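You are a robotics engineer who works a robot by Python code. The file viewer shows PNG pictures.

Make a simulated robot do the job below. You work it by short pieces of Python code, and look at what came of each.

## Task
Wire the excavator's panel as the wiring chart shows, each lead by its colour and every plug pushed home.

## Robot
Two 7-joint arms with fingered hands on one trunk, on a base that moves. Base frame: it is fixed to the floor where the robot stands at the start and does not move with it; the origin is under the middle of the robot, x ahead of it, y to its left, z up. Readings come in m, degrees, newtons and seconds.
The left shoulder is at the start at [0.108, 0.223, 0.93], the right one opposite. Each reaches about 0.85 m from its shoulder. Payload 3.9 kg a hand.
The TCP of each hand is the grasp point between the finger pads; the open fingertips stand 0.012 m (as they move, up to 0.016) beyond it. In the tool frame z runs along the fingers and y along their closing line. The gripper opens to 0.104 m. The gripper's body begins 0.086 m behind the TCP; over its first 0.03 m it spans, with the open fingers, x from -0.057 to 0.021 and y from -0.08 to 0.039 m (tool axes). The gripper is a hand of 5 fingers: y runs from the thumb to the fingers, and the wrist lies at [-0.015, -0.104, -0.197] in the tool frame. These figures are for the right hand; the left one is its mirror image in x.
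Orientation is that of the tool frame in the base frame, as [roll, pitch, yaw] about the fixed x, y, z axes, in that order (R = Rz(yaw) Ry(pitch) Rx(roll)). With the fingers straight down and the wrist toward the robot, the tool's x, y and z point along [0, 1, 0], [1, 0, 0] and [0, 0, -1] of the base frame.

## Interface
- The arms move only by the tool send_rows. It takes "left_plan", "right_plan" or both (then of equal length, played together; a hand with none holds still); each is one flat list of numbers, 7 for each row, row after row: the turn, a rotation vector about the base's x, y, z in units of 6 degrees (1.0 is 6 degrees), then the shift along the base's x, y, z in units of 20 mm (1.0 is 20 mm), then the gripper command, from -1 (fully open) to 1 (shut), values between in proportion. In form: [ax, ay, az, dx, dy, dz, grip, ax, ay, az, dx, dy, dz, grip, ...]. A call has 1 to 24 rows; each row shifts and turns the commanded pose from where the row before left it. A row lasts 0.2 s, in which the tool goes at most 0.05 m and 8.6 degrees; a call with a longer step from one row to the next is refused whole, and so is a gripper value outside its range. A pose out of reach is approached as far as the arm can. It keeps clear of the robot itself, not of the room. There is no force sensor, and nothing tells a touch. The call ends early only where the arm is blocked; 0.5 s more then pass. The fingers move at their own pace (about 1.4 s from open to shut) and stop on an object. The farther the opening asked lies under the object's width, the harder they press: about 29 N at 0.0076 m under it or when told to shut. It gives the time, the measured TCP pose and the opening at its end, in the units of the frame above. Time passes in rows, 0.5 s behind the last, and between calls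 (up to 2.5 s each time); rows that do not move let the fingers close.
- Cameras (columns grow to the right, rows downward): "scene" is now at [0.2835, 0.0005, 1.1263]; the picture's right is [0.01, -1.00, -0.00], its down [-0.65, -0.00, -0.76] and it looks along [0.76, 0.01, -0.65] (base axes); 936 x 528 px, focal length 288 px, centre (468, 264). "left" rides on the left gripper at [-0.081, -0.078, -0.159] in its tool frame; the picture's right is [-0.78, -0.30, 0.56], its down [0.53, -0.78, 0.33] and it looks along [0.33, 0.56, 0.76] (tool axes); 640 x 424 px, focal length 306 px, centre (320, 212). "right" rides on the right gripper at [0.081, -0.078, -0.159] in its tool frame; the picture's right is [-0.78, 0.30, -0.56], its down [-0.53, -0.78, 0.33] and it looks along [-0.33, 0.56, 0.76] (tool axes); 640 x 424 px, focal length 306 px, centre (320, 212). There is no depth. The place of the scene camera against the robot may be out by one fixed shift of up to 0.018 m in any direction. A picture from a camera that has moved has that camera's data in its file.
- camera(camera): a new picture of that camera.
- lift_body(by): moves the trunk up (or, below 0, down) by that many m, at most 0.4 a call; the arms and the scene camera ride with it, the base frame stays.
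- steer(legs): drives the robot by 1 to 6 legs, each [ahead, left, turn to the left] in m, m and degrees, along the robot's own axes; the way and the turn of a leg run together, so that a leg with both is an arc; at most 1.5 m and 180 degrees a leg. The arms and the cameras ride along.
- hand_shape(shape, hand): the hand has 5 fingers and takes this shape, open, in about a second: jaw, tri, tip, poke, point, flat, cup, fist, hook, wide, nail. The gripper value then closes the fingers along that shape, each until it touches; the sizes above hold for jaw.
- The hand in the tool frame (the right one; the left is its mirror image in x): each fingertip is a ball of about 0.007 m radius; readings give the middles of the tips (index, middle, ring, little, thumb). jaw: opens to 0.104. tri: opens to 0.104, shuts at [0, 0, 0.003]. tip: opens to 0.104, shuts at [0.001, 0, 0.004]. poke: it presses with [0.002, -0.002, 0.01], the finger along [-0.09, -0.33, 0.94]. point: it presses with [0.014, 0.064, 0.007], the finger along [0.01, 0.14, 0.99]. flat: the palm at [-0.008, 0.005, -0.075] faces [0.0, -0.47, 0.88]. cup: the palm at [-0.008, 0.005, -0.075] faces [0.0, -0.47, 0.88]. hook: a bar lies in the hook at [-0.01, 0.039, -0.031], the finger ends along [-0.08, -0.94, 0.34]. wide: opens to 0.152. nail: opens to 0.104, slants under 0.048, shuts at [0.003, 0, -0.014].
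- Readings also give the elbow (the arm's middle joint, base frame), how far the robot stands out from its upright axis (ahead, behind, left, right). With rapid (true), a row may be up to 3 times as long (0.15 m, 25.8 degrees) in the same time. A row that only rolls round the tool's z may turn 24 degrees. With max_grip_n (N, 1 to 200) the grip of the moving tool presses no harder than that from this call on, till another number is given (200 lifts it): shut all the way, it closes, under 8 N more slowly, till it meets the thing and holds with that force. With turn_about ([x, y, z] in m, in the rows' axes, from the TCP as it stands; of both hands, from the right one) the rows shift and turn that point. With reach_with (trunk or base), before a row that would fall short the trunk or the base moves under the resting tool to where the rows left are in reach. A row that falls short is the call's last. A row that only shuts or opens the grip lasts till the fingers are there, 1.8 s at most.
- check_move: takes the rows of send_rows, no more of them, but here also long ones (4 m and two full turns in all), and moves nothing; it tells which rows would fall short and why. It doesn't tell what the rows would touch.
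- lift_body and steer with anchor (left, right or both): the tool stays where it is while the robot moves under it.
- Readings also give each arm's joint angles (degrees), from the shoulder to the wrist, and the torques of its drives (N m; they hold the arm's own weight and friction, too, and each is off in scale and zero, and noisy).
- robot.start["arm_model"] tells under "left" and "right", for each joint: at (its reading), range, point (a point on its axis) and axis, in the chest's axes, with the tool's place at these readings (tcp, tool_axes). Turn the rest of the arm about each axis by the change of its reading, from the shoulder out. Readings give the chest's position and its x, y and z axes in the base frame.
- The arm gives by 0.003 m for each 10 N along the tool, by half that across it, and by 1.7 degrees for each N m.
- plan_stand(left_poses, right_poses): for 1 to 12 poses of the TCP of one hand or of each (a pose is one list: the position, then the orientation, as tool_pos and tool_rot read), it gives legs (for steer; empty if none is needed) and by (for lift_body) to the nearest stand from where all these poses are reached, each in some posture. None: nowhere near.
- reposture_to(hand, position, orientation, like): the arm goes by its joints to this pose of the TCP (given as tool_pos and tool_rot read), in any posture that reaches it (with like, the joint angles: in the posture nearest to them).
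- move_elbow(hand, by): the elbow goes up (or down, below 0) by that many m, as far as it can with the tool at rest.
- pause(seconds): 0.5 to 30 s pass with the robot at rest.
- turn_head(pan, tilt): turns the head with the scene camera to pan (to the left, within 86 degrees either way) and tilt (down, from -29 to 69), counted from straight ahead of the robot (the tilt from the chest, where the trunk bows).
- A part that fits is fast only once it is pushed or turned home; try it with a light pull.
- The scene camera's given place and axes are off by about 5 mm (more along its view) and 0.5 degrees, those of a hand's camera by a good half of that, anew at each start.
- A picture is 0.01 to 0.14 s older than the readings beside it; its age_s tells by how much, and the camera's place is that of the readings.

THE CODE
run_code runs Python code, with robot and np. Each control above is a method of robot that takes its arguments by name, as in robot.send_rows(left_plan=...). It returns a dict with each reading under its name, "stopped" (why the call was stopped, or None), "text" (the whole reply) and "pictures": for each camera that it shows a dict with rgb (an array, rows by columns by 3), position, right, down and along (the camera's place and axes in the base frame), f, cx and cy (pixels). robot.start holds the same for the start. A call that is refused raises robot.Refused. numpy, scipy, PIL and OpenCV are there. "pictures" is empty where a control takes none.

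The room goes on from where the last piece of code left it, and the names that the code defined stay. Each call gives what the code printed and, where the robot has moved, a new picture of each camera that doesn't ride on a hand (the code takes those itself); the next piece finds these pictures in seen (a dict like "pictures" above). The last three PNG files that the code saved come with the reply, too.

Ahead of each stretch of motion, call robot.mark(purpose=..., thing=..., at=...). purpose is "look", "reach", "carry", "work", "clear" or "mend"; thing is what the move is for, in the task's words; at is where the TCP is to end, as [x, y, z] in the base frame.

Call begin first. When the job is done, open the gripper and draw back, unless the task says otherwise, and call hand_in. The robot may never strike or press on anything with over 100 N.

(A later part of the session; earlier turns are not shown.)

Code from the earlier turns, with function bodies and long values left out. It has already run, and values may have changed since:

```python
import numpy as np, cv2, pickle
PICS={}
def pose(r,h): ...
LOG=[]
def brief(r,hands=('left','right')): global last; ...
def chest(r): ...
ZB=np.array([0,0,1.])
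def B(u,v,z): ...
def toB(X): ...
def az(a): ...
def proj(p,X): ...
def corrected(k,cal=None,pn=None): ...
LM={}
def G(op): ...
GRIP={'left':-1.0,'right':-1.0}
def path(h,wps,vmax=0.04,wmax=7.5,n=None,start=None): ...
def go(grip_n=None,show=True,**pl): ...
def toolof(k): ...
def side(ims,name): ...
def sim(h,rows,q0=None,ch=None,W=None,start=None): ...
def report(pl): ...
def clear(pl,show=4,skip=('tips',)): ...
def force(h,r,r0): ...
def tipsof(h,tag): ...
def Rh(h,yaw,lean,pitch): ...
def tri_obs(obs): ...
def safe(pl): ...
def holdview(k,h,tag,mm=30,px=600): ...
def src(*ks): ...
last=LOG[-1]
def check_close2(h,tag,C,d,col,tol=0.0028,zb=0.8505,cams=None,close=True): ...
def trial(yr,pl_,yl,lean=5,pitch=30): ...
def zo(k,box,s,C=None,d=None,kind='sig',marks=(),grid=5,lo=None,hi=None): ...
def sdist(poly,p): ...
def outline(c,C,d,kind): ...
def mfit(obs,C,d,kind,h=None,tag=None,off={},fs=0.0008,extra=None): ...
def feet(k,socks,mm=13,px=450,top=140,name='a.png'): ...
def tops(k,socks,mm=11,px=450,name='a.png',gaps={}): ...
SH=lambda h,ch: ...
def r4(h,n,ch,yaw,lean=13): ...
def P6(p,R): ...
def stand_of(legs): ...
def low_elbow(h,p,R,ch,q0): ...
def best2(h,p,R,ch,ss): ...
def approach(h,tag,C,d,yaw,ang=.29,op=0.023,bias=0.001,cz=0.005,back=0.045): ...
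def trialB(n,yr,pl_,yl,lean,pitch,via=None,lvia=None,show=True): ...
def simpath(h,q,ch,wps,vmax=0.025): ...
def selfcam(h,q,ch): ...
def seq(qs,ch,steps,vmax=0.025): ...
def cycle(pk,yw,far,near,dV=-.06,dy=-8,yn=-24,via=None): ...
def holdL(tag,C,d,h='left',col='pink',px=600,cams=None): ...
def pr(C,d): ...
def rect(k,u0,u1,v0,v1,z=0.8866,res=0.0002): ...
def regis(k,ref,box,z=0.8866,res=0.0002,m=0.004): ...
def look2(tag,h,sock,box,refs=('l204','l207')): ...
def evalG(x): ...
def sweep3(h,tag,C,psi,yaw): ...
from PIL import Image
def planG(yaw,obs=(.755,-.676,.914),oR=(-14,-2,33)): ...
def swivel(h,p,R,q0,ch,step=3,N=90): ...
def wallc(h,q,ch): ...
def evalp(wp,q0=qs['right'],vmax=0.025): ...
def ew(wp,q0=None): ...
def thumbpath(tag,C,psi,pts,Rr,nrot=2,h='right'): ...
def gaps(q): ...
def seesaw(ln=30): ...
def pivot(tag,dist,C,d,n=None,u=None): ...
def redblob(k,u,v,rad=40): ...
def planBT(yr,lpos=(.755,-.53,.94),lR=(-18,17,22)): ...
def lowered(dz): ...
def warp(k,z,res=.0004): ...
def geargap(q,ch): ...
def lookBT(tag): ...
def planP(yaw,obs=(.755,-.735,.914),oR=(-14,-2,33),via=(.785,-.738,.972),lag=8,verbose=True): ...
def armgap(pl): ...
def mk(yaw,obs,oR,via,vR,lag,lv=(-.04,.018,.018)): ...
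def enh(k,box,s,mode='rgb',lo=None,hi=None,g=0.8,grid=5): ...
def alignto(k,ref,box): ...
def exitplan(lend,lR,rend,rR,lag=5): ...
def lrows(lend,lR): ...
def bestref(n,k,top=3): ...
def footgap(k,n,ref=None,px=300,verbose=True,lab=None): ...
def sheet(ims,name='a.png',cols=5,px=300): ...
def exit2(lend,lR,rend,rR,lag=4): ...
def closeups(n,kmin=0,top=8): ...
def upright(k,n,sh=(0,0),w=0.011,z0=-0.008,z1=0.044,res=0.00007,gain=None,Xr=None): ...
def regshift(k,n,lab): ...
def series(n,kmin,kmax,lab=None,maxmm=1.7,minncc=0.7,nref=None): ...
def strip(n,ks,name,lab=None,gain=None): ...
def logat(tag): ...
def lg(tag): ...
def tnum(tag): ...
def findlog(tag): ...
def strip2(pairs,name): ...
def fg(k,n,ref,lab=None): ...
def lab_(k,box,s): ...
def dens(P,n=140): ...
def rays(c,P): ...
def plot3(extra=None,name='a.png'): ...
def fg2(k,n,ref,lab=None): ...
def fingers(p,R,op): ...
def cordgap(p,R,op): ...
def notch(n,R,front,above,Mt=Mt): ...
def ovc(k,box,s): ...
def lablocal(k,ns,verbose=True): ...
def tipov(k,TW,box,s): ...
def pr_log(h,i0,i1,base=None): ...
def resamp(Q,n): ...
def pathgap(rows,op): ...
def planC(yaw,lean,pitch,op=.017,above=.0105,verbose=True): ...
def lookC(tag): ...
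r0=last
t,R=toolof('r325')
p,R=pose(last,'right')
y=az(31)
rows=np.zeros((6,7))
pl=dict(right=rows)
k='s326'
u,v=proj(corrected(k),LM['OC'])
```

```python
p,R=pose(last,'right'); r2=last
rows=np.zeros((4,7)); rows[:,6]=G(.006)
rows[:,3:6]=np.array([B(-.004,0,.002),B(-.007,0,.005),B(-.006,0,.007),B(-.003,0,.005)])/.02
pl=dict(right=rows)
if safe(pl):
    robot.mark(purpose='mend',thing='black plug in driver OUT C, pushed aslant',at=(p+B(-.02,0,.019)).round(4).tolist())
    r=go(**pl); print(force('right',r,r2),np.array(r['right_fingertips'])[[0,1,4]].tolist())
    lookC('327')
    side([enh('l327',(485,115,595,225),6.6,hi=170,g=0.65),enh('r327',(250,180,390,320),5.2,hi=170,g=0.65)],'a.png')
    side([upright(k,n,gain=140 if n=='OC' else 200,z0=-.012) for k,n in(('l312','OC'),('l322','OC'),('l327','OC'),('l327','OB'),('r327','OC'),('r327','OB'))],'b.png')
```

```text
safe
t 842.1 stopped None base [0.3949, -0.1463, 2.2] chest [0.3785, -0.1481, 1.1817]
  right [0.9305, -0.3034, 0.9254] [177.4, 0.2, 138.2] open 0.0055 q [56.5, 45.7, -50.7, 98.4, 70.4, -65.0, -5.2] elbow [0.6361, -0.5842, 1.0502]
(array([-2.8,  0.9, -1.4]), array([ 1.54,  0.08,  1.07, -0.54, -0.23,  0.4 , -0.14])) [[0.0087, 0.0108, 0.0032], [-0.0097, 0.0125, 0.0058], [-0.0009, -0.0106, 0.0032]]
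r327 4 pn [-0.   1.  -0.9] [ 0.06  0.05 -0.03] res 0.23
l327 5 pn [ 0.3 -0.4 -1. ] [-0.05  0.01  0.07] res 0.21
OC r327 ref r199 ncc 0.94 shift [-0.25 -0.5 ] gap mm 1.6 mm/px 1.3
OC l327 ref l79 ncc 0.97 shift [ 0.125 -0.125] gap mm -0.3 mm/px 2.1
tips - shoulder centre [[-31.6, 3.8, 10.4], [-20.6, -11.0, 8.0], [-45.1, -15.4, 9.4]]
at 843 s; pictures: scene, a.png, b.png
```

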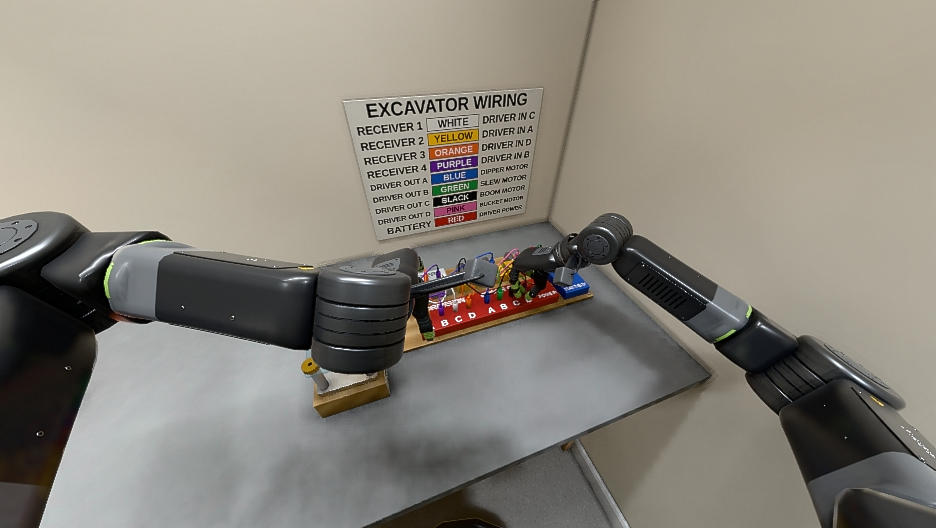

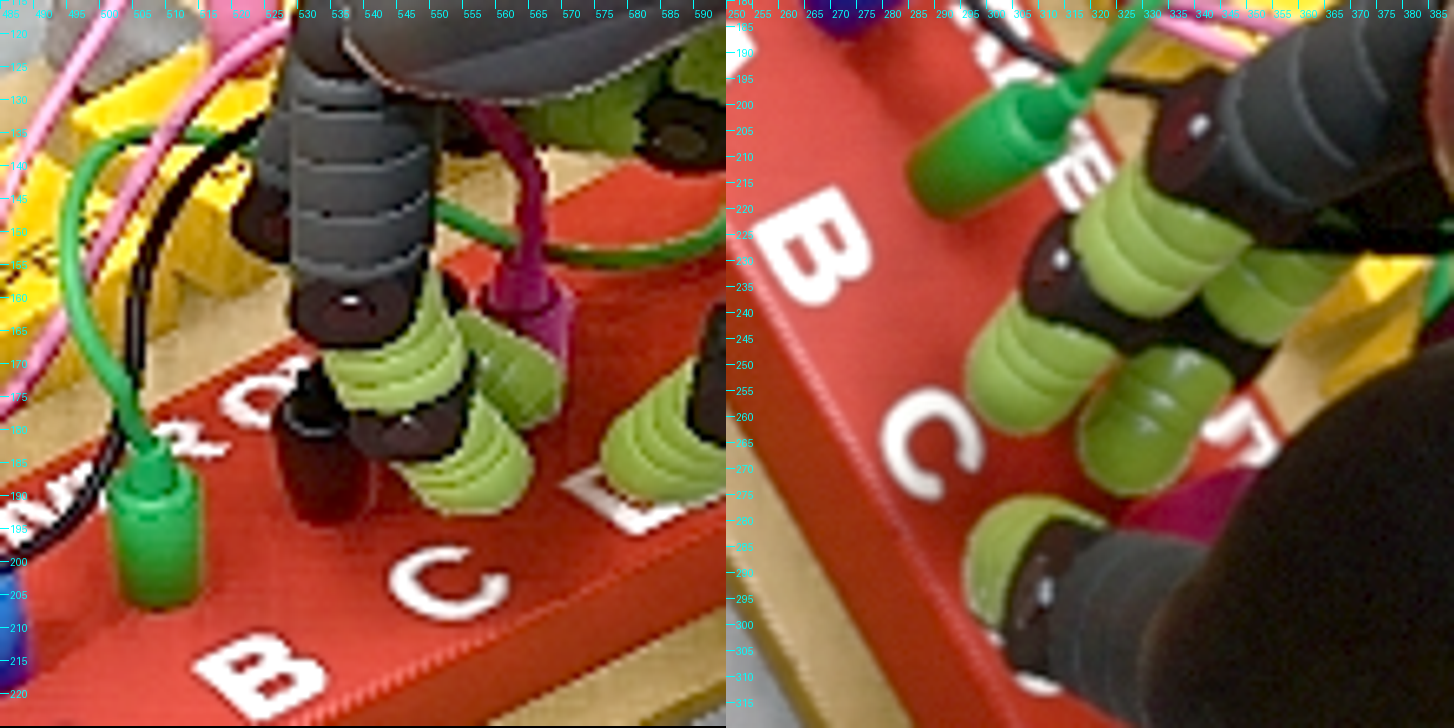

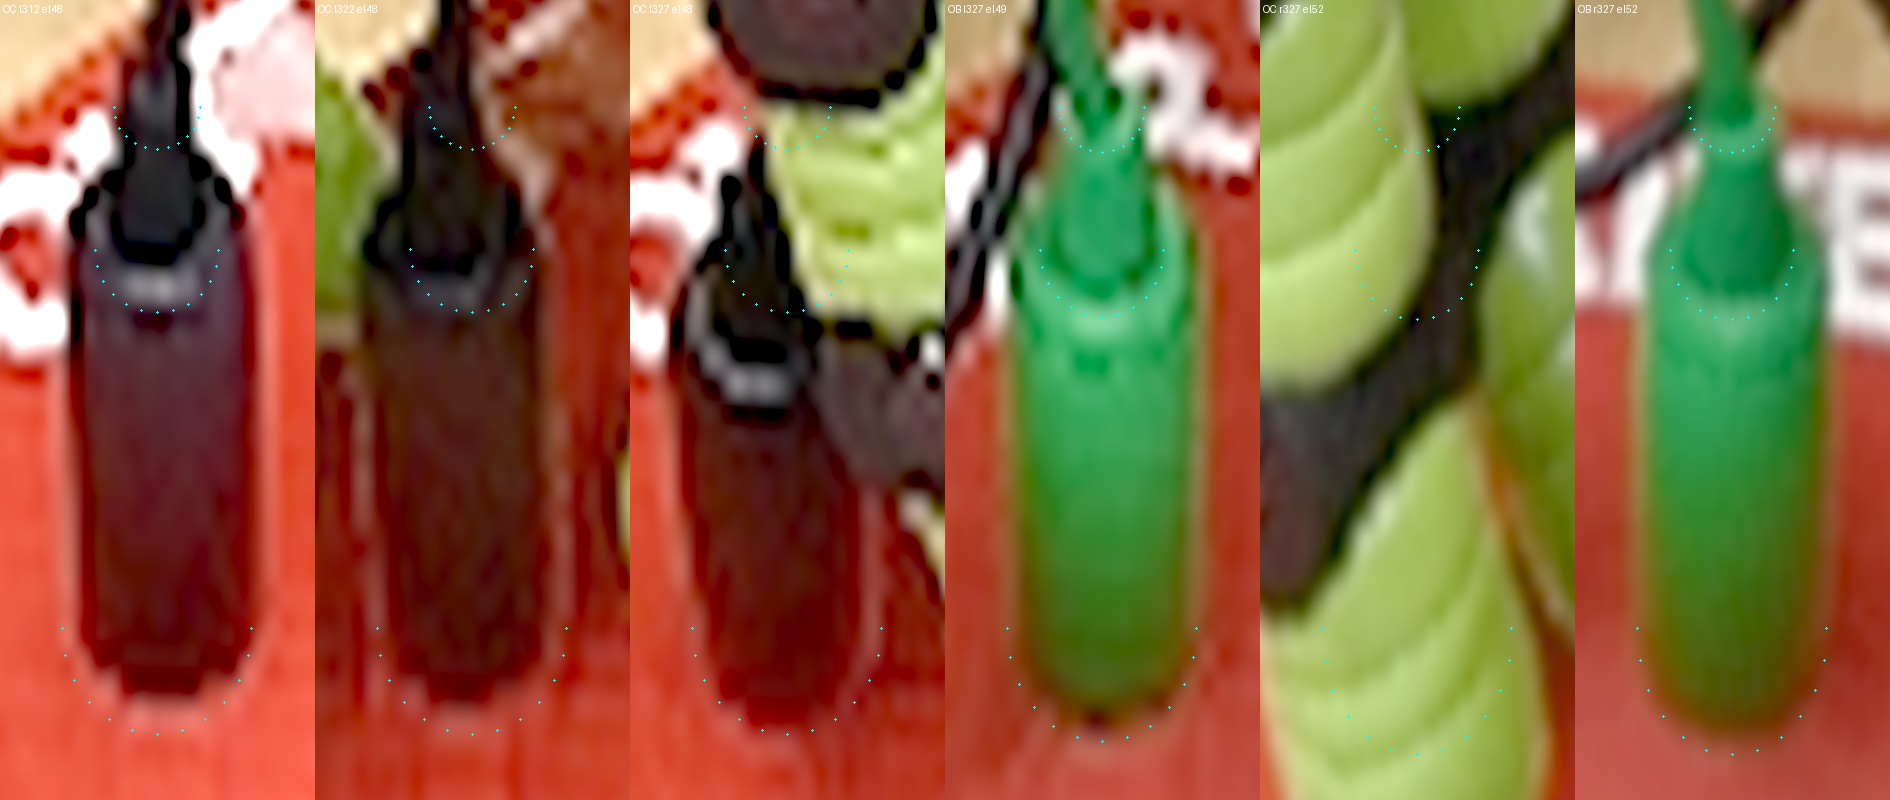

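```python
p,R=pose(last,'right'); r2=last
rows=path('right',[(p+B(.001,.002,.016),Rh('right',31,0,9),G(.012),0.008),(p+B(.004,.006,.034),Rh('right',31,0,16),G(.017),0.009)])
pl=dict(right=rows); report(pl); print(min(gaps(x[0])[0][0] for x in sim('right',rows)))
if safe(pl):
    robot.mark(purpose='mend',thing='black cord between the fingers',at=(p+B(.004,.006,.034)).round(4).tolist())
    r=go(**pl); print(force('right',r,r2),np.array(r['right_fingertips'])[[0,1,4]].tolist())
    lookC('328')
    side([enh('l328',(480,85,610,215),5.6,hi=170,g=0.65),enh('r328',(240,160,410,330),4.3,hi=170,g=0.65)],'a.png')
    side([upright(k,n,gain=140 if n=='OC' else 200,z0=-.012,w=.014) for k,n in(('l327','OC'),('l328','OC'),('r328','OC'),('r328','OB'))],'b.png')
```

```text
right 6 q [ 51.  50. -45. 104.  73. -53.  -7.] elbow end [ 0.4  -0.76  1.05] minV -0.759 minZ 1.046 wrist [ 0.67 -0.65  1.12] err 0.0 margin 40.0
0.03
safe
t 846.7 stopped None base [0.3949, -0.1463, 2.2] chest [0.3781, -0.1481, 1.1817]
  right [0.932, -0.2955, 0.9602] [163.8, 0.0, 138.4] open 0.0163 q [50.8, 50.1, -44.6, 103.9, 73.4, -53.2, -7.1] elbow [0.6103, -0.6049, 1.0479]
(array([1.6, 2. , 0.5]), array([-1.15,  1.36,  0.41, -0.38, -0.22,  0.26,  0.02])) [[0.0096, 0.0165, 0.0041], [-0.0089, 0.0174, 0.0043], [0.001, -0.0164, 0.0029]]
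r328 4 pn [ 0.3 -0.6 -0.3] [-0.01 -0.01 -0.07] res 0.32
l328 5 pn [ 0.3 -0.3 -1.1] [-0.05  0.02  0.09] res 0.14
OC r328 ref r199 ncc 0.99 shift [-0.25  -0.375] gap mm 1.2 mm/px 1.3
OC l328 ref l79 ncc 0.99 shift [0.125 0.   ] gap mm 1.2 mm/px 2.1
tips - shoulder centre [[-23.4, 14.0, 47.9], [-13.1, -1.4, 48.0], [-46.3, -9.8, 39.9]]
at 848 s; pictures: scene, a.png, b.png
```

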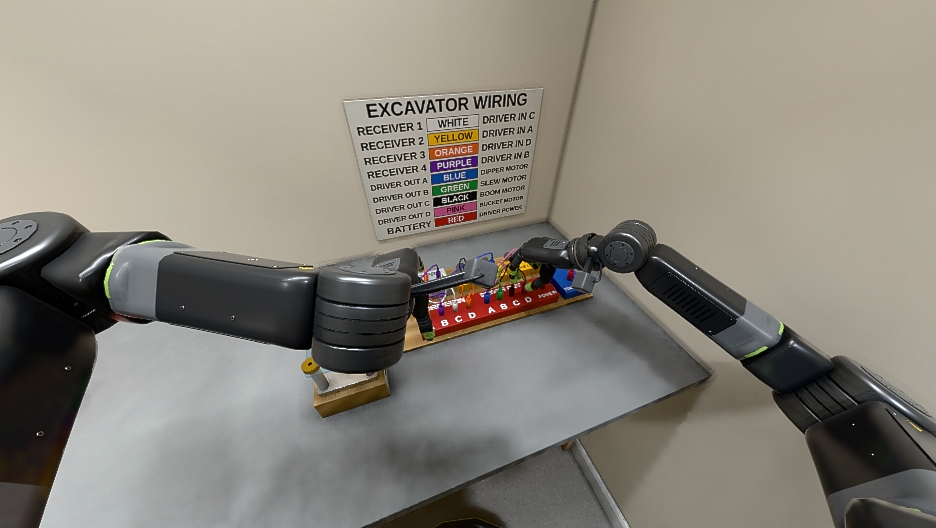

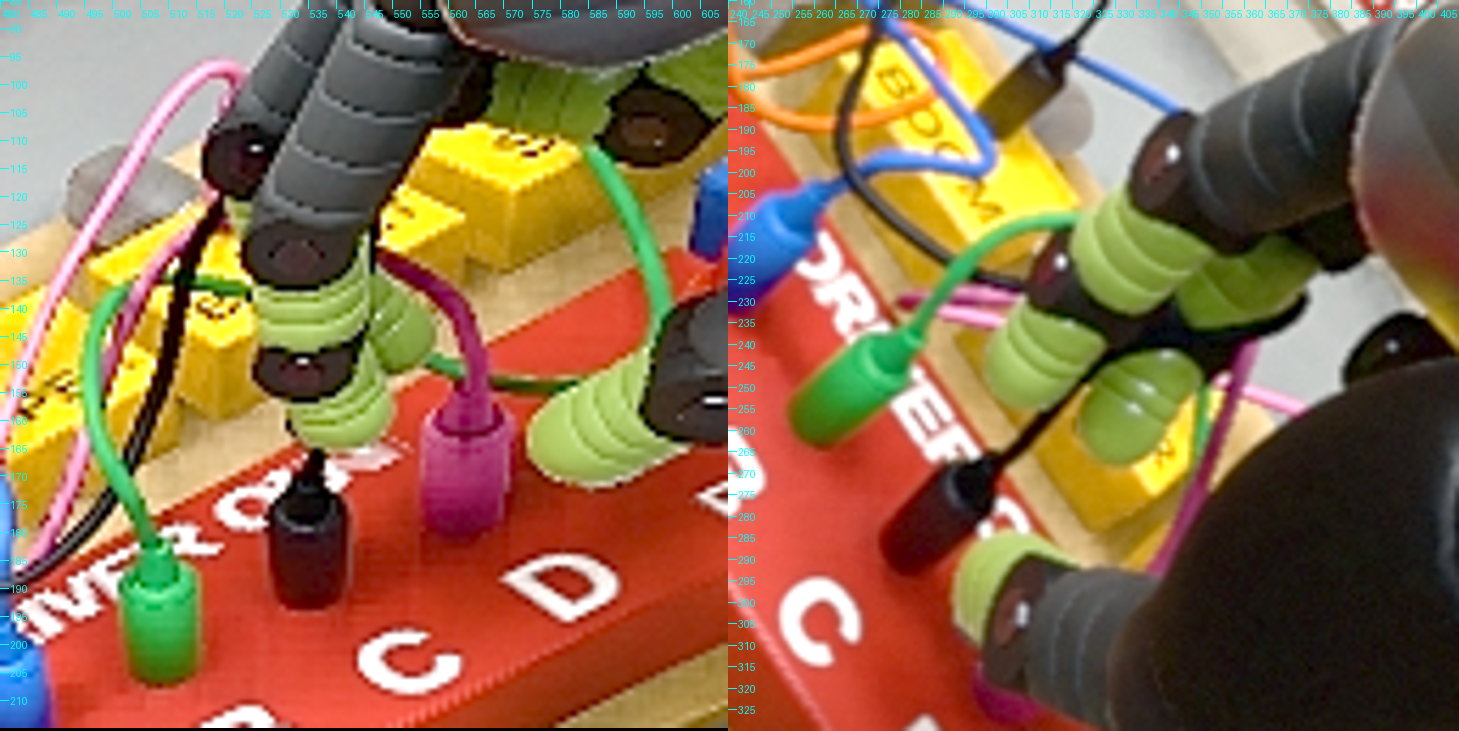

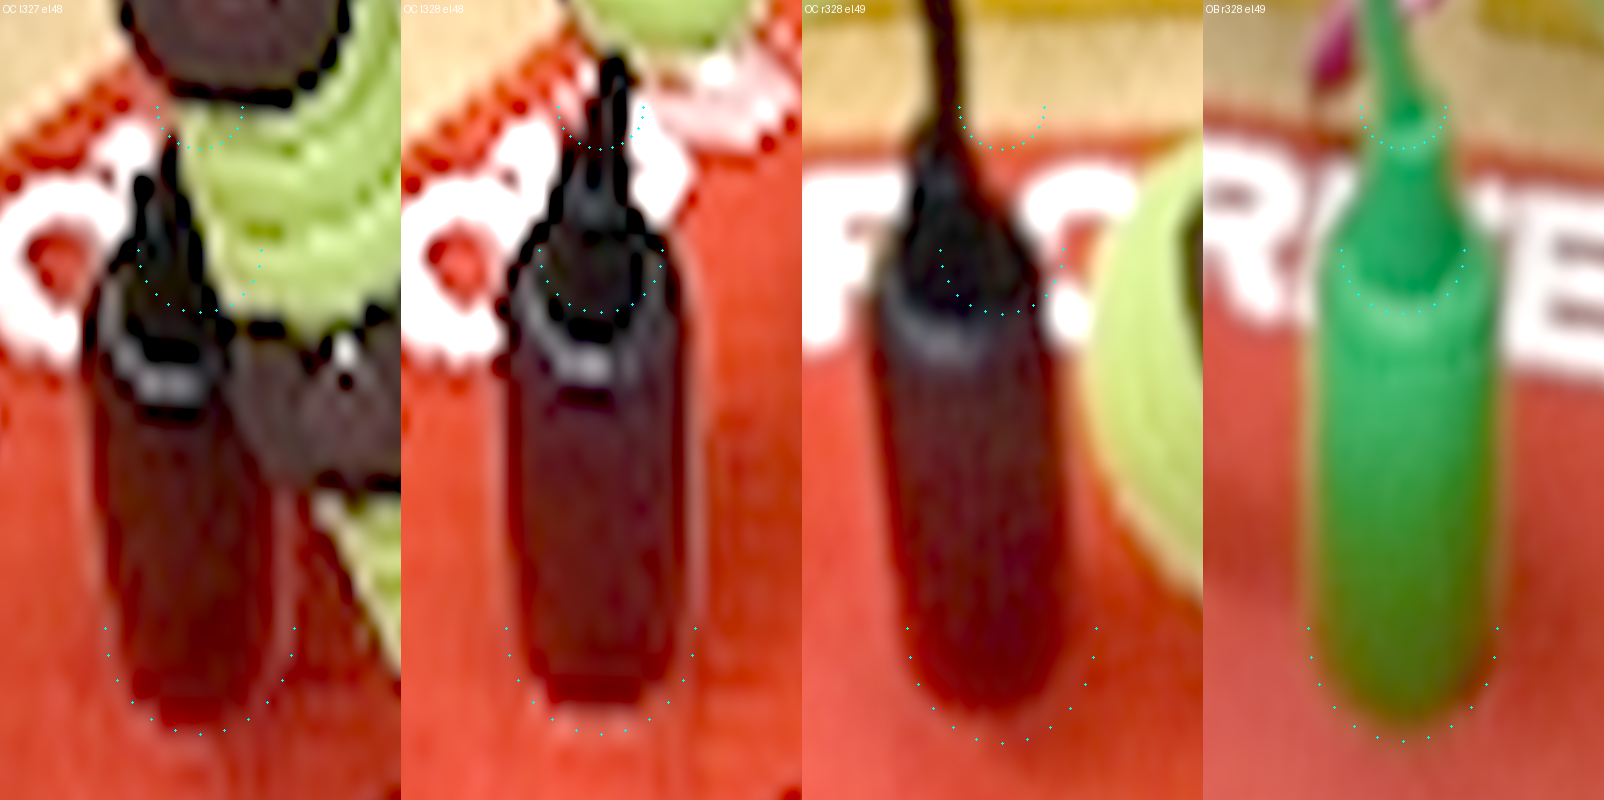

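```python
p,R=pose(last,'right'); r2=last
for yw in (31,24,18):
    rows=path('right',[(p+B(.005,.006,.004),Rh('right',(31+yw)/2,0,28),G(.03),0.008),(p+B(.009,.008,.020),Rh('right',yw,0,40),G(.04),0.009)],wmax=5)
    o=sim('right',rows); print(yw,len(rows),o[-1][0].round(),min(x[1][1] for x in o).round(3),min(gaps(x[0])[0][0] for x in o))
rows=path('right',[(p+B(.005,.006,.004),Rh('right',26,0,28),G(.03),0.008),(p+B(.009,.008,.020),Rh('right',18,0,40),G(.04),0.009)],wmax=5)
pl=dict(right=rows); report(pl); clear(pl,4)
if safe(pl):
    robot.mark(purpose='mend',thing='black cord round the middle finger',at=(p+B(.009,.008,.020)).round(4).tolist())
    r=go(**pl); print(force('right',r,r2),np.array(r['right_fingertips'])[[0,1,4]].tolist())
    lookC('329')
    side([enh('l329',(470,65,620,215),4.9,hi=170,g=0.65),enh('r329',(200,140,410,350),3.5,hi=170,g=0.65)],'a.png')
    side([upright(k,n,gain=140 if n=='OC' else 200,z0=-.012,w=.014) for k,n in(('l328','OC'),('l329','OC'),('r329','OC'),('r329','OB'),('r329','OA'))],'b.png')
```

```text
31 6 [ 36.  53. -37. 107.  85. -26. -24.] -0.76 0.028
24 6 [ 33.  52. -36. 111.  60. -26.   1.] -0.76 0.028
18 7 [ 29.  49. -32. 115.  42. -31.  15.] -0.76 0.029
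right 7 q [ 29.  49. -31. 115.  43. -31.  15.] elbow end [ 0.34 -0.74  0.99] minV -0.76 minZ 0.988 wrist [ 0.62 -0.63  1.07] err 0.0 margin 29.0
[(0.017, 'r:wallR', 1, 'elbow'), (0.024, 'r:pOC', 0, 'tips'), (0.03, 'r:pOB', 2, 'tips'), (0.031, 'r:pOD', 0, 'tips')]
safe
t 852.0 stopped None base [0.3949, -0.1463, 2.2] chest [0.3769, -0.1482, 1.1813]
  right [0.9375, -0.2848, 0.9808] [139.9, 0.1, 125.8] open 0.0377 q [29.3, 49.0, -31.3, 114.9, 43.6, -30.4, 13.8] elbow [0.5488, -0.6051, 0.9896]
(array([12.7,  1.9,  2.7]), array([-4.38,  1.9 , -1.93,  0.61, -0.63, -0.25,  0.03])) [[0.0084, 0.0266, 0.0036], [-0.0087, 0.0267, 0.0038], [-0.0005, -0.028, 0.003]]
r329 4 pn [ 0.   0.1 -0.5] [ 0.04  0.03 -0.04] res 0.27
l329 5 pn [ 0.4  0.2 -0.8] [-0.01  0.    0.12] res 0.81
OC r329 ref r199 ncc 0.99 shift [-0.25  -0.375] gap mm 2.3 mm/px 1.1
OC l329 ref l79 ncc 0.99 shift [ 0.125 -0.125] gap mm 1.9 mm/px 2.1
tips - shoulder centre [[-5.7, 20.8, 81.9], [-0.1, 4.6, 81.8], [-42.9, -1.0, 47.3]]
at 853 s; pictures: scene, a.png
```

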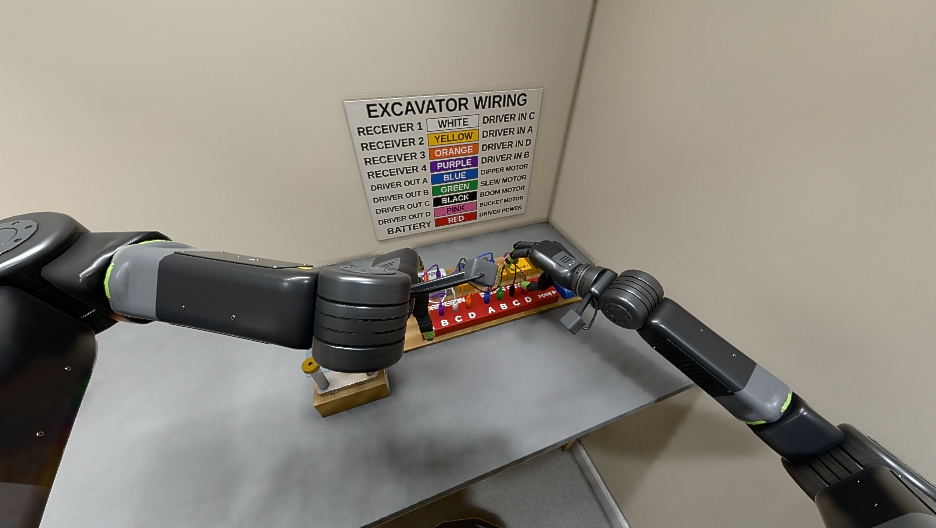

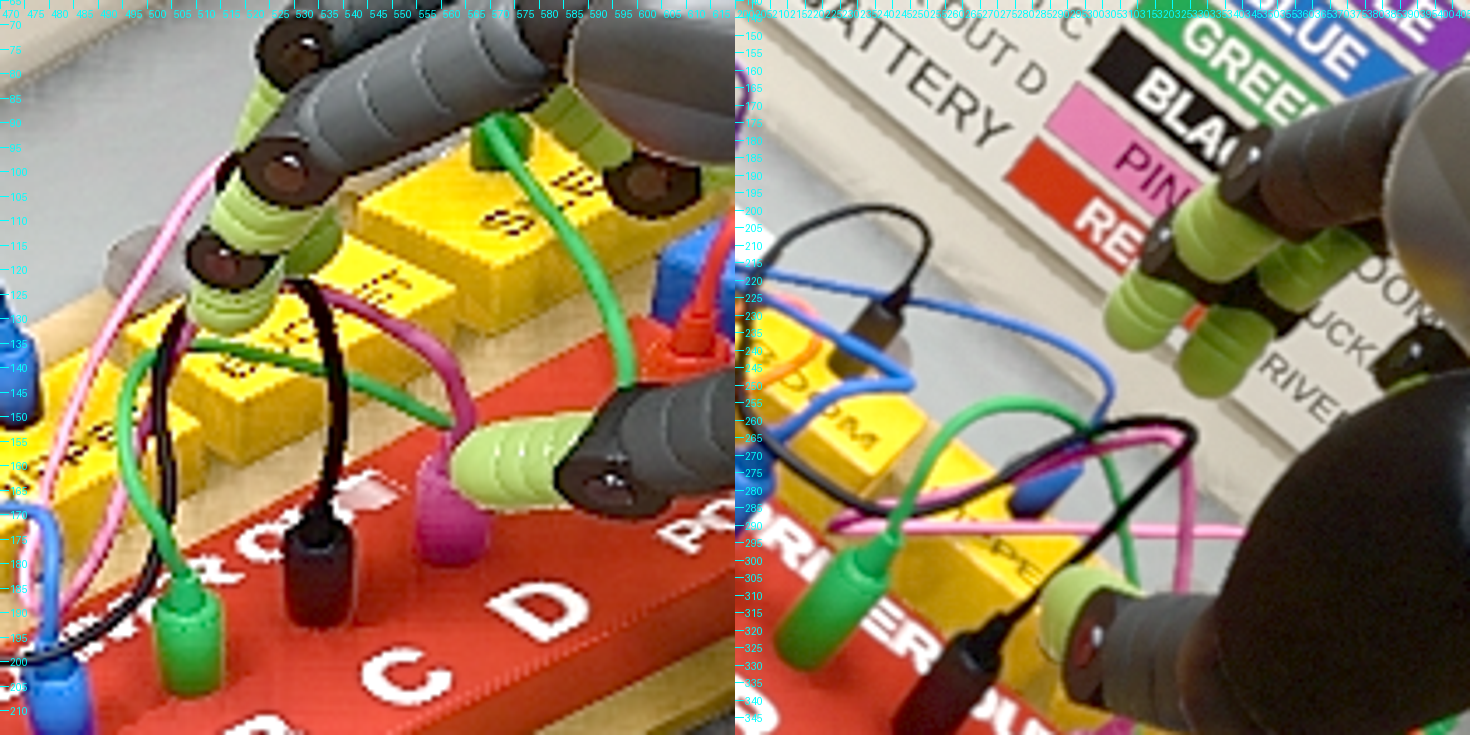

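```python
side([upright(k,n,gain=140 if n=='OC' else 200,z0=-.012,w=.012) for k,n in(('l312','OC'),('l329','OC'),('r329','OC'),('r329','OB'),('r329','OA'))],'a.png')
Image.fromarray(PICS['r329']['rgb']).resize((1600,1060),Image.BICUBIC).save('c.png')
for n in ['OA','OB','ID','IC']: footgap('r329',n,lab=(-0.036,-0.014))
for n in ['OD','OB','OA','Boom','Dipper']: footgap('l329',n,lab=(-0.036,-0.014) if n[0]=='O' else None)
```

```text
OA r329 ref r52 ncc 0.99 shift [ 0.    -0.375] gap mm 0.5 mm/px 1.1
OB r329 ref r273 ncc 0.99 shift [ 0.    -0.375] gap mm 0.4 mm/px 1.1
ID r329 ref r40 ncc 0.99 shift [-0.25   0.125] gap mm 0.4 mm/px 1.1
IC r329 ref r41 ncc 0.99 shift [-0.125  0.125] gap mm 0.5 mm/px 1.1
OD l329 ref l145 ncc 0.99 shift [ 0.125 -0.125] gap mm -0.2 mm/px 2.1
OB l329 ref l172 ncc 0.99 shift [0.25  0.125] gap mm 0.7 mm/px 2.1
OA l329 ref l49 ncc 0.99 shift [0.25 0.25] gap mm 1.1 mm/px 2.2
Boom l329 ref l143 ncc 0.59 shift [-0.5   -0.125] gap mm 0.3 mm/px 2.1
Dipper l329 ref l45 ncc 0.51 shift [-0.25  0.  ] gap mm 0.7 mm/px 2.1
at 853 s; pictures: a.png, c.png
```

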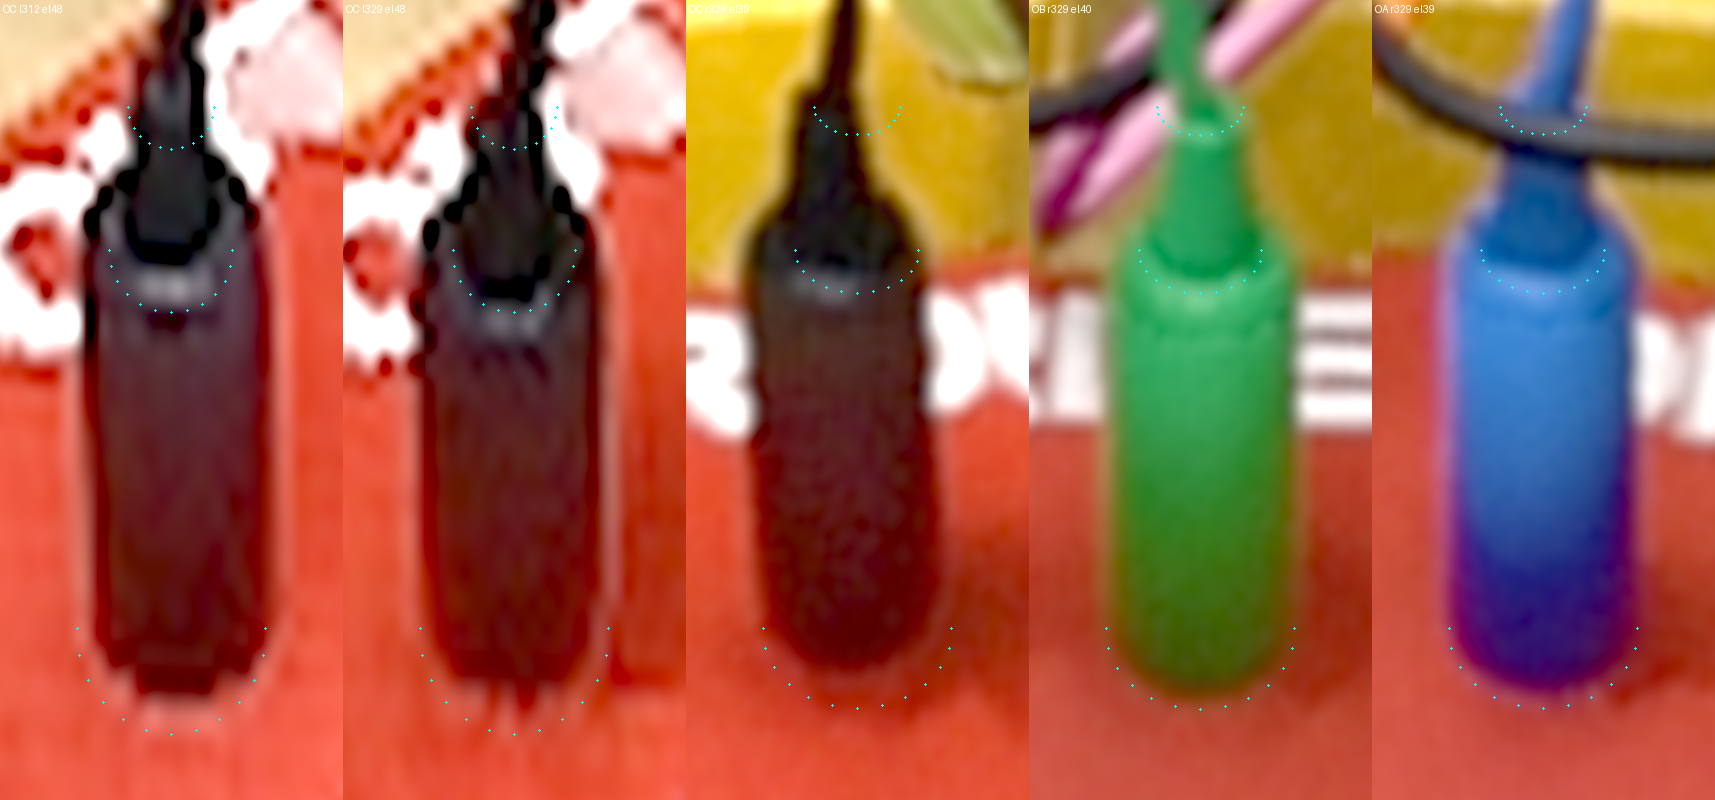

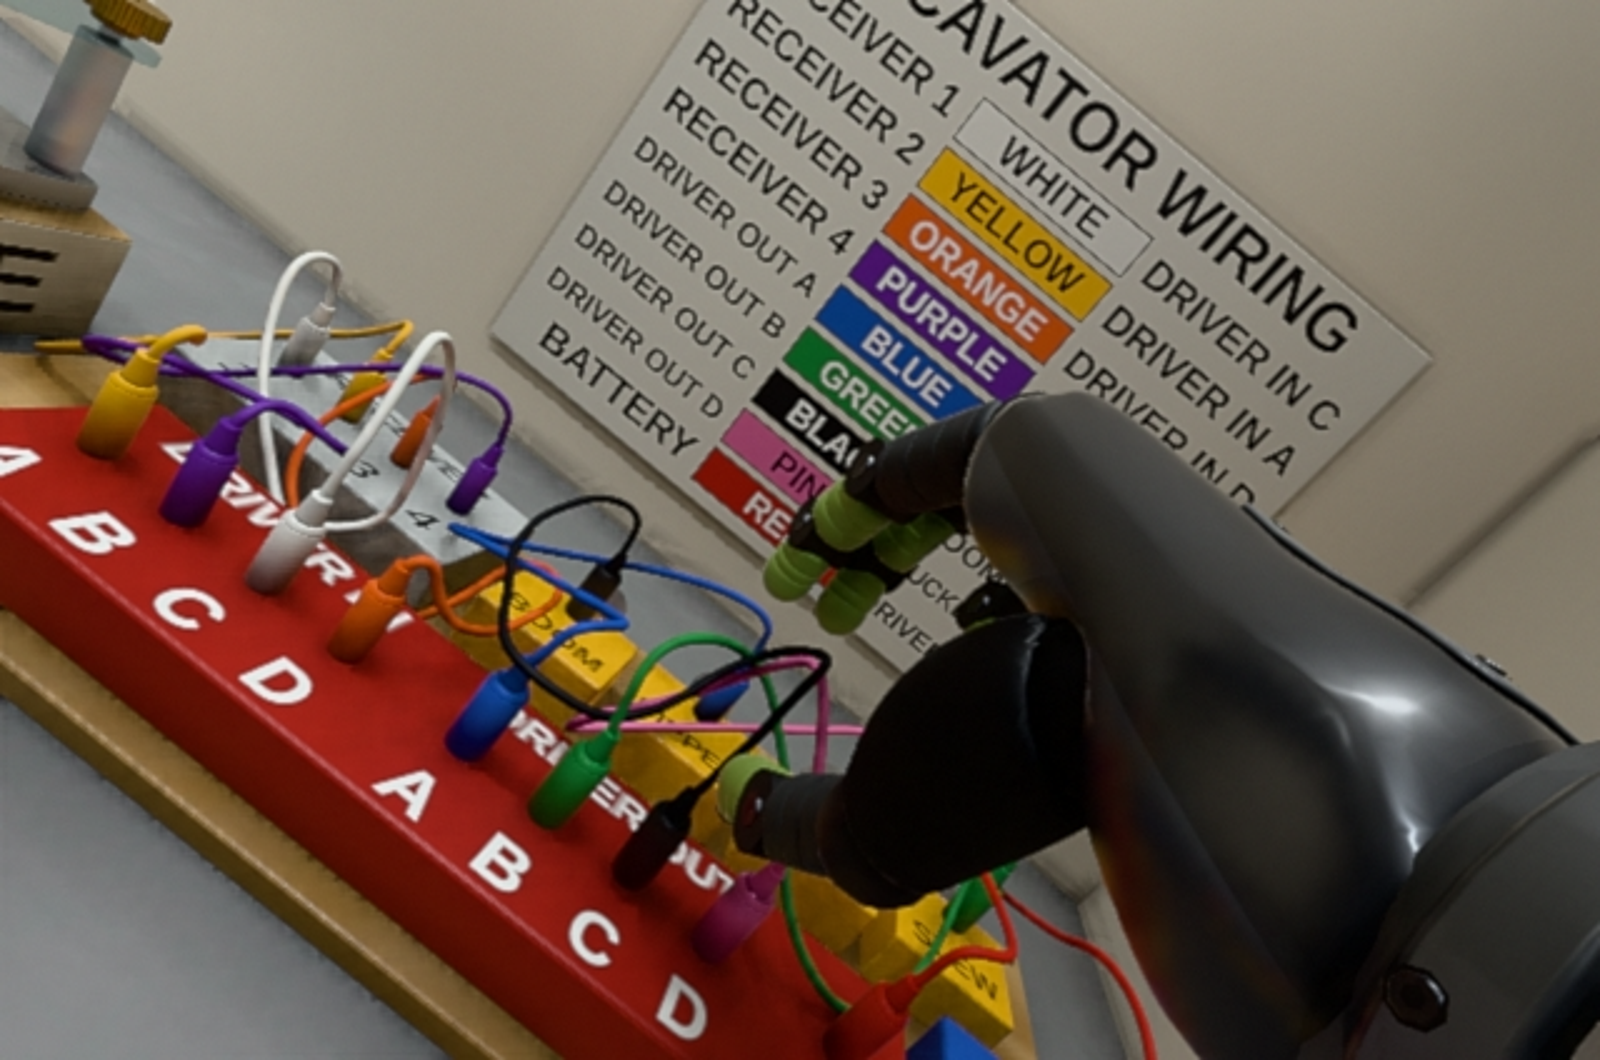

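```python
print([ (l['right_opening'],np.round(np.array(l['right_fingertips'])*1000).astype(int).tolist()) for l in LOG if l['right_shape']=='tip'][:8])
ch=chest(last); pr0,Rr0=pose(last,'right')
def planT(yaw,pitch=2,op=.021,h=.0185):
    R=Rh('right',yaw,0,pitch); p=LM['OC']+ZB*h-R@np.array([0,0,.003])
    rr=path('right',[(p+B(-.012,.006,.078),Rh('right',yaw-5,0,20),G(op),0.012),(p+B(-.004,.005,.052),Rh('right',yaw,0,pitch+5),G(op),0.014),(p+B(0,.003,.026),R,G(op),0.012),(p,R,G(op),0.009)])
    o=sim('right',rr); print(yaw,len(rr),o[-1][0].round(),o[-1][1].round(3),'minV',min(x[1][1] for x in o).round(3),'wall',min(gaps(x[0])[0][0] for x in o))
    return rr,p,R
for yaw in (25,30,35): planT(yaw)
```

```text
[(0.104, [[1, 58, 2], [-9, -3, -47], [-25, -7, -55], [-36, -9, -61], [-1, -60, 2]]), (0.104, [[1, 58, 2], [-9, -3, -47], [-25, -7, -55], [-36, -9, -61], [-1, -60, 2]]), (0.104, [[1, 58, 2], [-9, -3, -47], [-25, -7, -55], [-36, -9, -61], [-1, -60, 2]]), (0.104, [[1, 58, 2], [-9, -3, -47], [-25, -7, -55], [-36, -9, -61], [-1, -60, 2]]), (0.104, [[1, 58, 2], [-9, -3, -47], [-25, -7, -55], [-36, -9, -61], [-1, -60, 2]]), (0.104, [[1, 58, 2], [-9, -3, -47], [-25, -7, -55], [-36, -9, -61], [-1, -60, 2]]), (0.104, [[1, 58, 2], [-9, -3, -47], [-25, -7, -55], [-36, -9, -61], [-1, -60, 2]]), (0.104, [[1, 58, 2], [-9, -3, -47], [-25, -7, -55], [-36, -9, -61], [-1, -60, 2]])]
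25 11 [ 56.  38. -49.  91.  62. -66.  -1.] [ 0.46  -0.72   1.033] minV -0.747 wall 0.039
30 11 [ 58.  39. -51.  89.  68. -65.  -8.] [ 0.462 -0.723  1.041] minV -0.753 wall 0.034
35 12 [ 60.  39. -53.  87.  73. -64. -15.] [ 0.465 -0.725  1.049] minV -0.757 wall 0.031
at 853 s; pictures: none, as the robot has not moved
```

```python
Rt_=Rh('right',32,0,2); pt_=LM['OC']+ZB*.0195-Rt_@np.array([0,0,.003])
robot.mark(purpose='mend',thing='body of the black plug in driver OUT C',at=pt_.round(4).tolist())
r=robot.hand_shape(shape='tip',hand='right'); brief(r,('right',)); GRIP['right']=G(.022); print(r['right_fingertips'])
op=.022
rr=path('right',[(pt_+B(-.012,.007,.080),Rh('right',27,0,18),G(op),0.012),(pt_+B(-.005,.006,.054),Rh('right',32,0,6),G(op),0.013),(pt_+B(-.001,.003,.028),Rt_,G(op),0.012),(pt_,Rt_,G(op),0.009)],wmax=5)
pl=dict(right=rr); report(pl); clear(pl,5); print(len(rr),(pose(last,'right')[0][2]+np.cumsum(rr[:,5])*.02).round(3))
if safe(pl):
    r=go(**pl); print(np.array(r['right_fingertips'])[[0,1,4]].tolist()); r0=r
    lookC('330'); t,R=toolof('r330'); TW=t+tipsof('right','330')[[0,4]]@R.T; print('pinch middle - axis',((toB(TW.mean(0))-toB(LM['OC']))*1000).round(1))
    side([tipov('l330',TW,(480,115,590,225),6.4),tipov('r330',TW,(265,200,395,330),5.4)],'a.png')
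    side([upright(k,n,gain=140 if n=='OC' else 200,z0=-.012,w=.014) for k,n in(('l329','OC'),('l330','OC'),('r329','OC'),('r330','OC'))],'b.png')
```

```text
t 853.9 stopped None base [0.3949, -0.1463, 2.2] chest [0.3769, -0.1482, 1.1813]
  right [0.9375, -0.2846, 0.9806] [139.9, 0.1, 125.8] open 0.0948 q [29.3, 48.9, -31.3, 114.9, 43.5, -30.5, 13.9] elbow [0.5496, -0.6003, 0.9914]
[[0.0002, 0.0529, 0.0032], [-0.0081, -0.0039, -0.044], [-0.0256, -0.0074, -0.0549], [-0.0372, -0.0075, -0.0623], [0.0001, -0.0593, 0.0014]]
right 14 q [ 58.  38. -52.  88.  70. -65. -10.] elbow end [ 0.46 -0.72  1.04] minV -0.754 minZ 0.999 wrist [ 0.74 -0.63  1.1 ] err 0.0 margin 30.0
[(-0.018, 'r:pOC', 11, 'tips'), (0.002, 'r:pOB', 13, 'fing'), (0.008, 'r:pOD', 13, 'tips'), (0.022, 'r:pOA', 13, 'fing'), (0.023, 'r:wallR', 2, 'elbow')]
14 [0.983 0.986 0.988 0.989 0.989 0.986 0.975 0.963 0.951 0.94  0.93  0.921 0.912 0.909]
safe
t 857.6 stopped None base [0.3949, -0.1463, 2.2] chest [0.3785, -0.1479, 1.1813]
  right [0.9628, -0.2814, 0.9108] [177.9, -0.1, 139.2] open 0.0218 q [58.5, 38.7, -52.3, 88.0, 69.9, -64.3, -10.2] elbow [0.6621, -0.5528, 1.0455]
[[-0.0002, 0.0176, 0.0045], [-0.0094, -0.0047, -0.046], [0.0011, -0.0188, 0.0033]]
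r330 4 pn [-0.4  0.1  0.9] [ 0.04  0.01 -0.01] res 0.13
l330 5 pn [ 0.6  0.3 -0.9] [ 0.01 -0.    0.1 ] res 0.13
OC r330 ref r199 ncc 0.98 shift [-0.125 -0.5  ] gap mm 0.2 mm/px 1.3
OC l330 ref l79 ncc 0.99 shift [-0.125 -0.125] gap mm 1.1 mm/px 2.1
tips - shoulder centre [[15.7, 9.4, -7.5], [0.1, -11.3, 42.2], [-16.0, -8.7, -7.6]]
pinch middle - axis [-0.1  0.3 19. ]
at 858 s; pictures: scene, a.png, b.png
```

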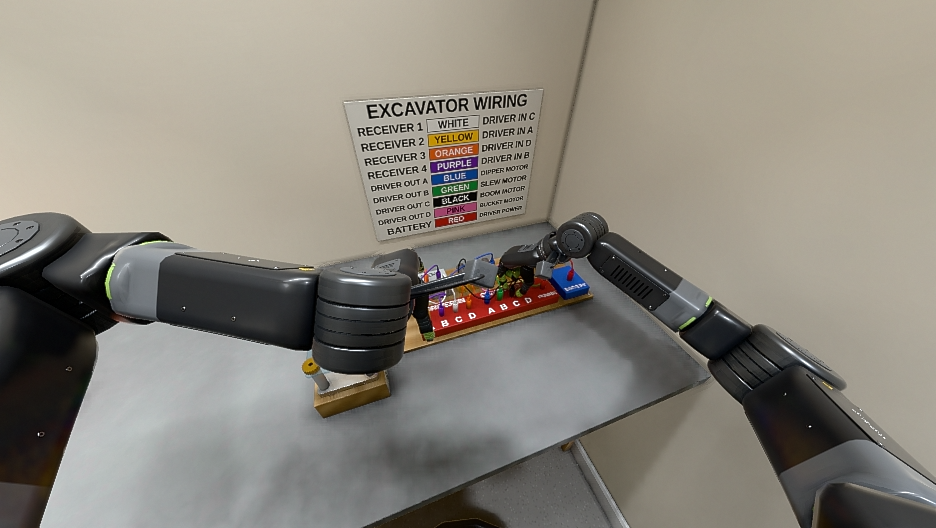

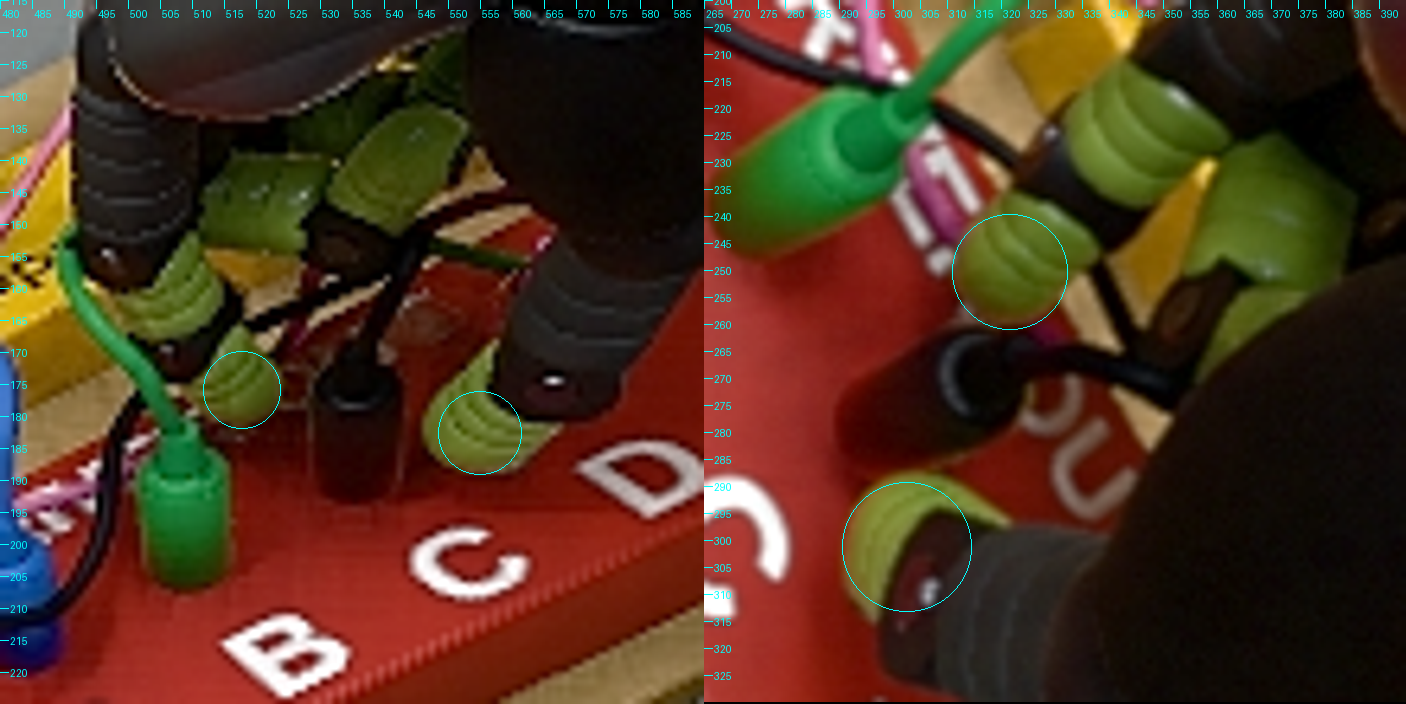

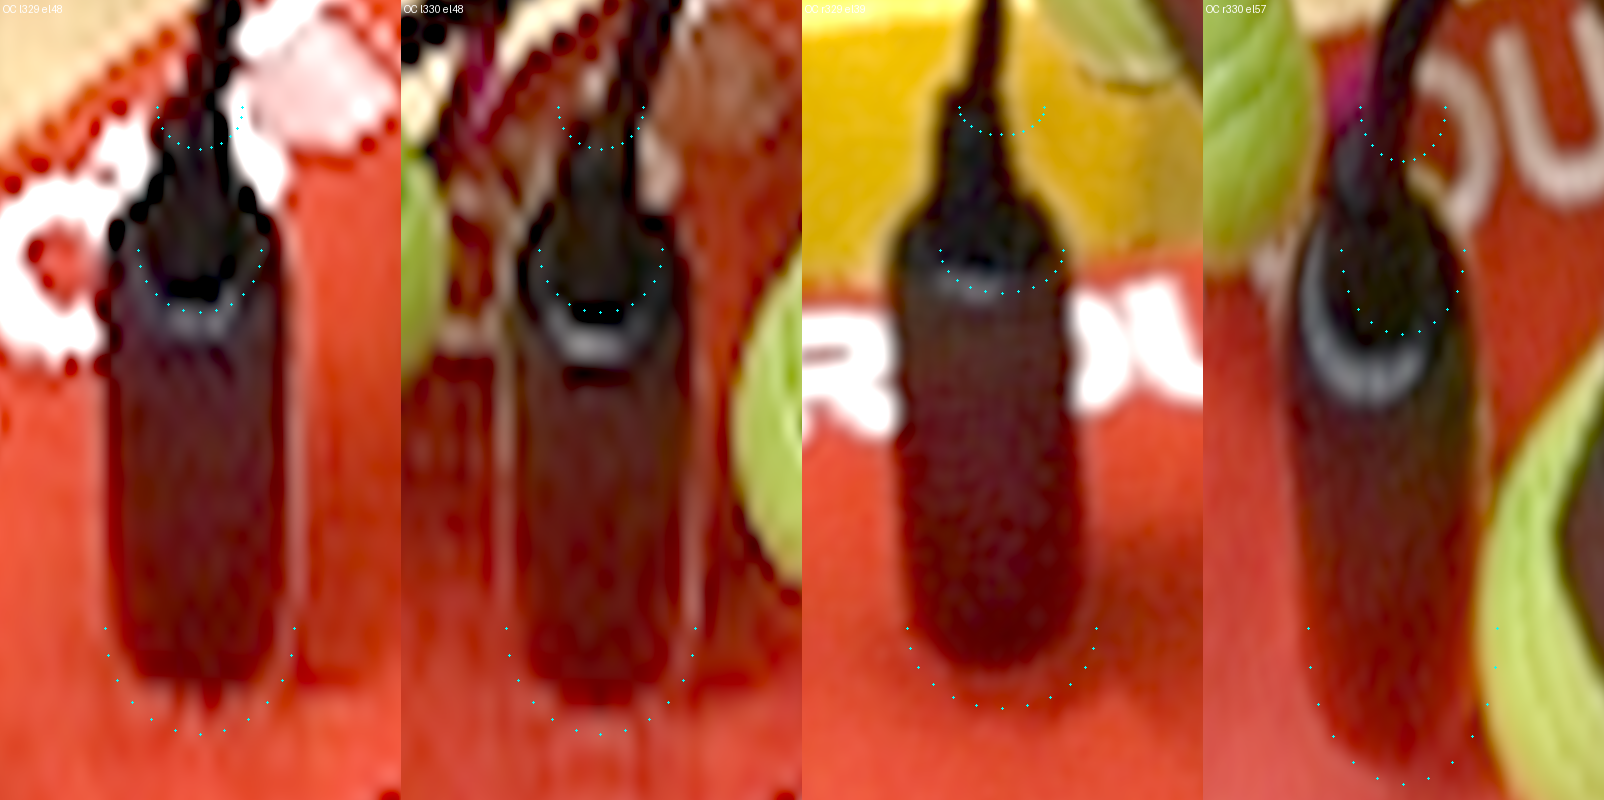

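```python
p,R=pose(last,'right'); r0=last; xx=az(122)
rows=np.zeros((7,7)); rows[:,6]=1; rows[0,6]=G(.018)
rows[:,3:6]=np.array([xx*.0012,B(0,0,0),-xx*.0014,B(.0003,0,-.003),B(.0003,0,-.004),B(.0003,0,-.0035),B(.0002,0,-.002)])/.02
def lookT(tag,prev):
    lookC(tag); t,R=toolof('r'+tag); TW=t+tipsof('right',tag)[[0,4]]@R.T; print('pinch middle - axis',((toB(TW.mean(0))-toB(LM['OC']))*1000).round(1))
    side([upright(k,'OC',gain=140,z0=-.012,w=.011) for k in['l'+x for x in prev+[tag]]+['r'+x for x in prev+[tag]]],'a.png')
robot.mark(purpose='work',thing='black plug home in driver OUT C',at=(p-ZB*.004).round(4).tolist())
r=go(grip_n=20,right=rows); print((toB(pose(r,'right')[0])-toB(p))*1000,force('right',r,r0),np.array(r['right_fingertips'])[[0,4]].tolist())
lookT('331',['330'])
```

```text
t 861.0 stopped None base [0.3948, -0.1463, 2.2] chest [0.376, -0.1494, 1.1812]
  right [0.9639, -0.2825, 0.9041] [177.6, -0.1, 139.1] open 0.0088 q [58.1, 38.4, -52.3, 87.3, 69.6, -63.6, -10.7] elbow [0.6602, -0.552, 1.0446]
[ 0.7207 -1.3786 -6.7   ] (array([-6.4, -2. , 12.5]), array([-5.06, -1.45, -3.94, -2.2 , -0.6 , -0.2 , -0.14])) [[0.001, 0.0088, 0.0025], [-0.0003, -0.0129, 0.0022]]
r331 4 pn [-0.1 -0.1  0.6] [ 0.02 -0.   -0.02] res 0.07
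l331 5 pn [0.3 0.1 0.4] [-0.   -0.05  0.02] res 0.07
OC r331 ref r199 ncc 0.98 shift [-0.125 -0.5  ] gap mm -0.4 mm/px 1.2
OC l331 ref l79 ncc 0.99 shift [ 0.    -0.125] gap mm -0.0 mm/px 2.1
tips - shoulder centre [[8.1, 5.7, -9.5], [1.5, -9.2, 50.0], [-9.6, -6.8, -10.1]]
pinch middle - axis [-0.7 -0.5 16.7]
at 862 s; pictures: scene, a.png
```

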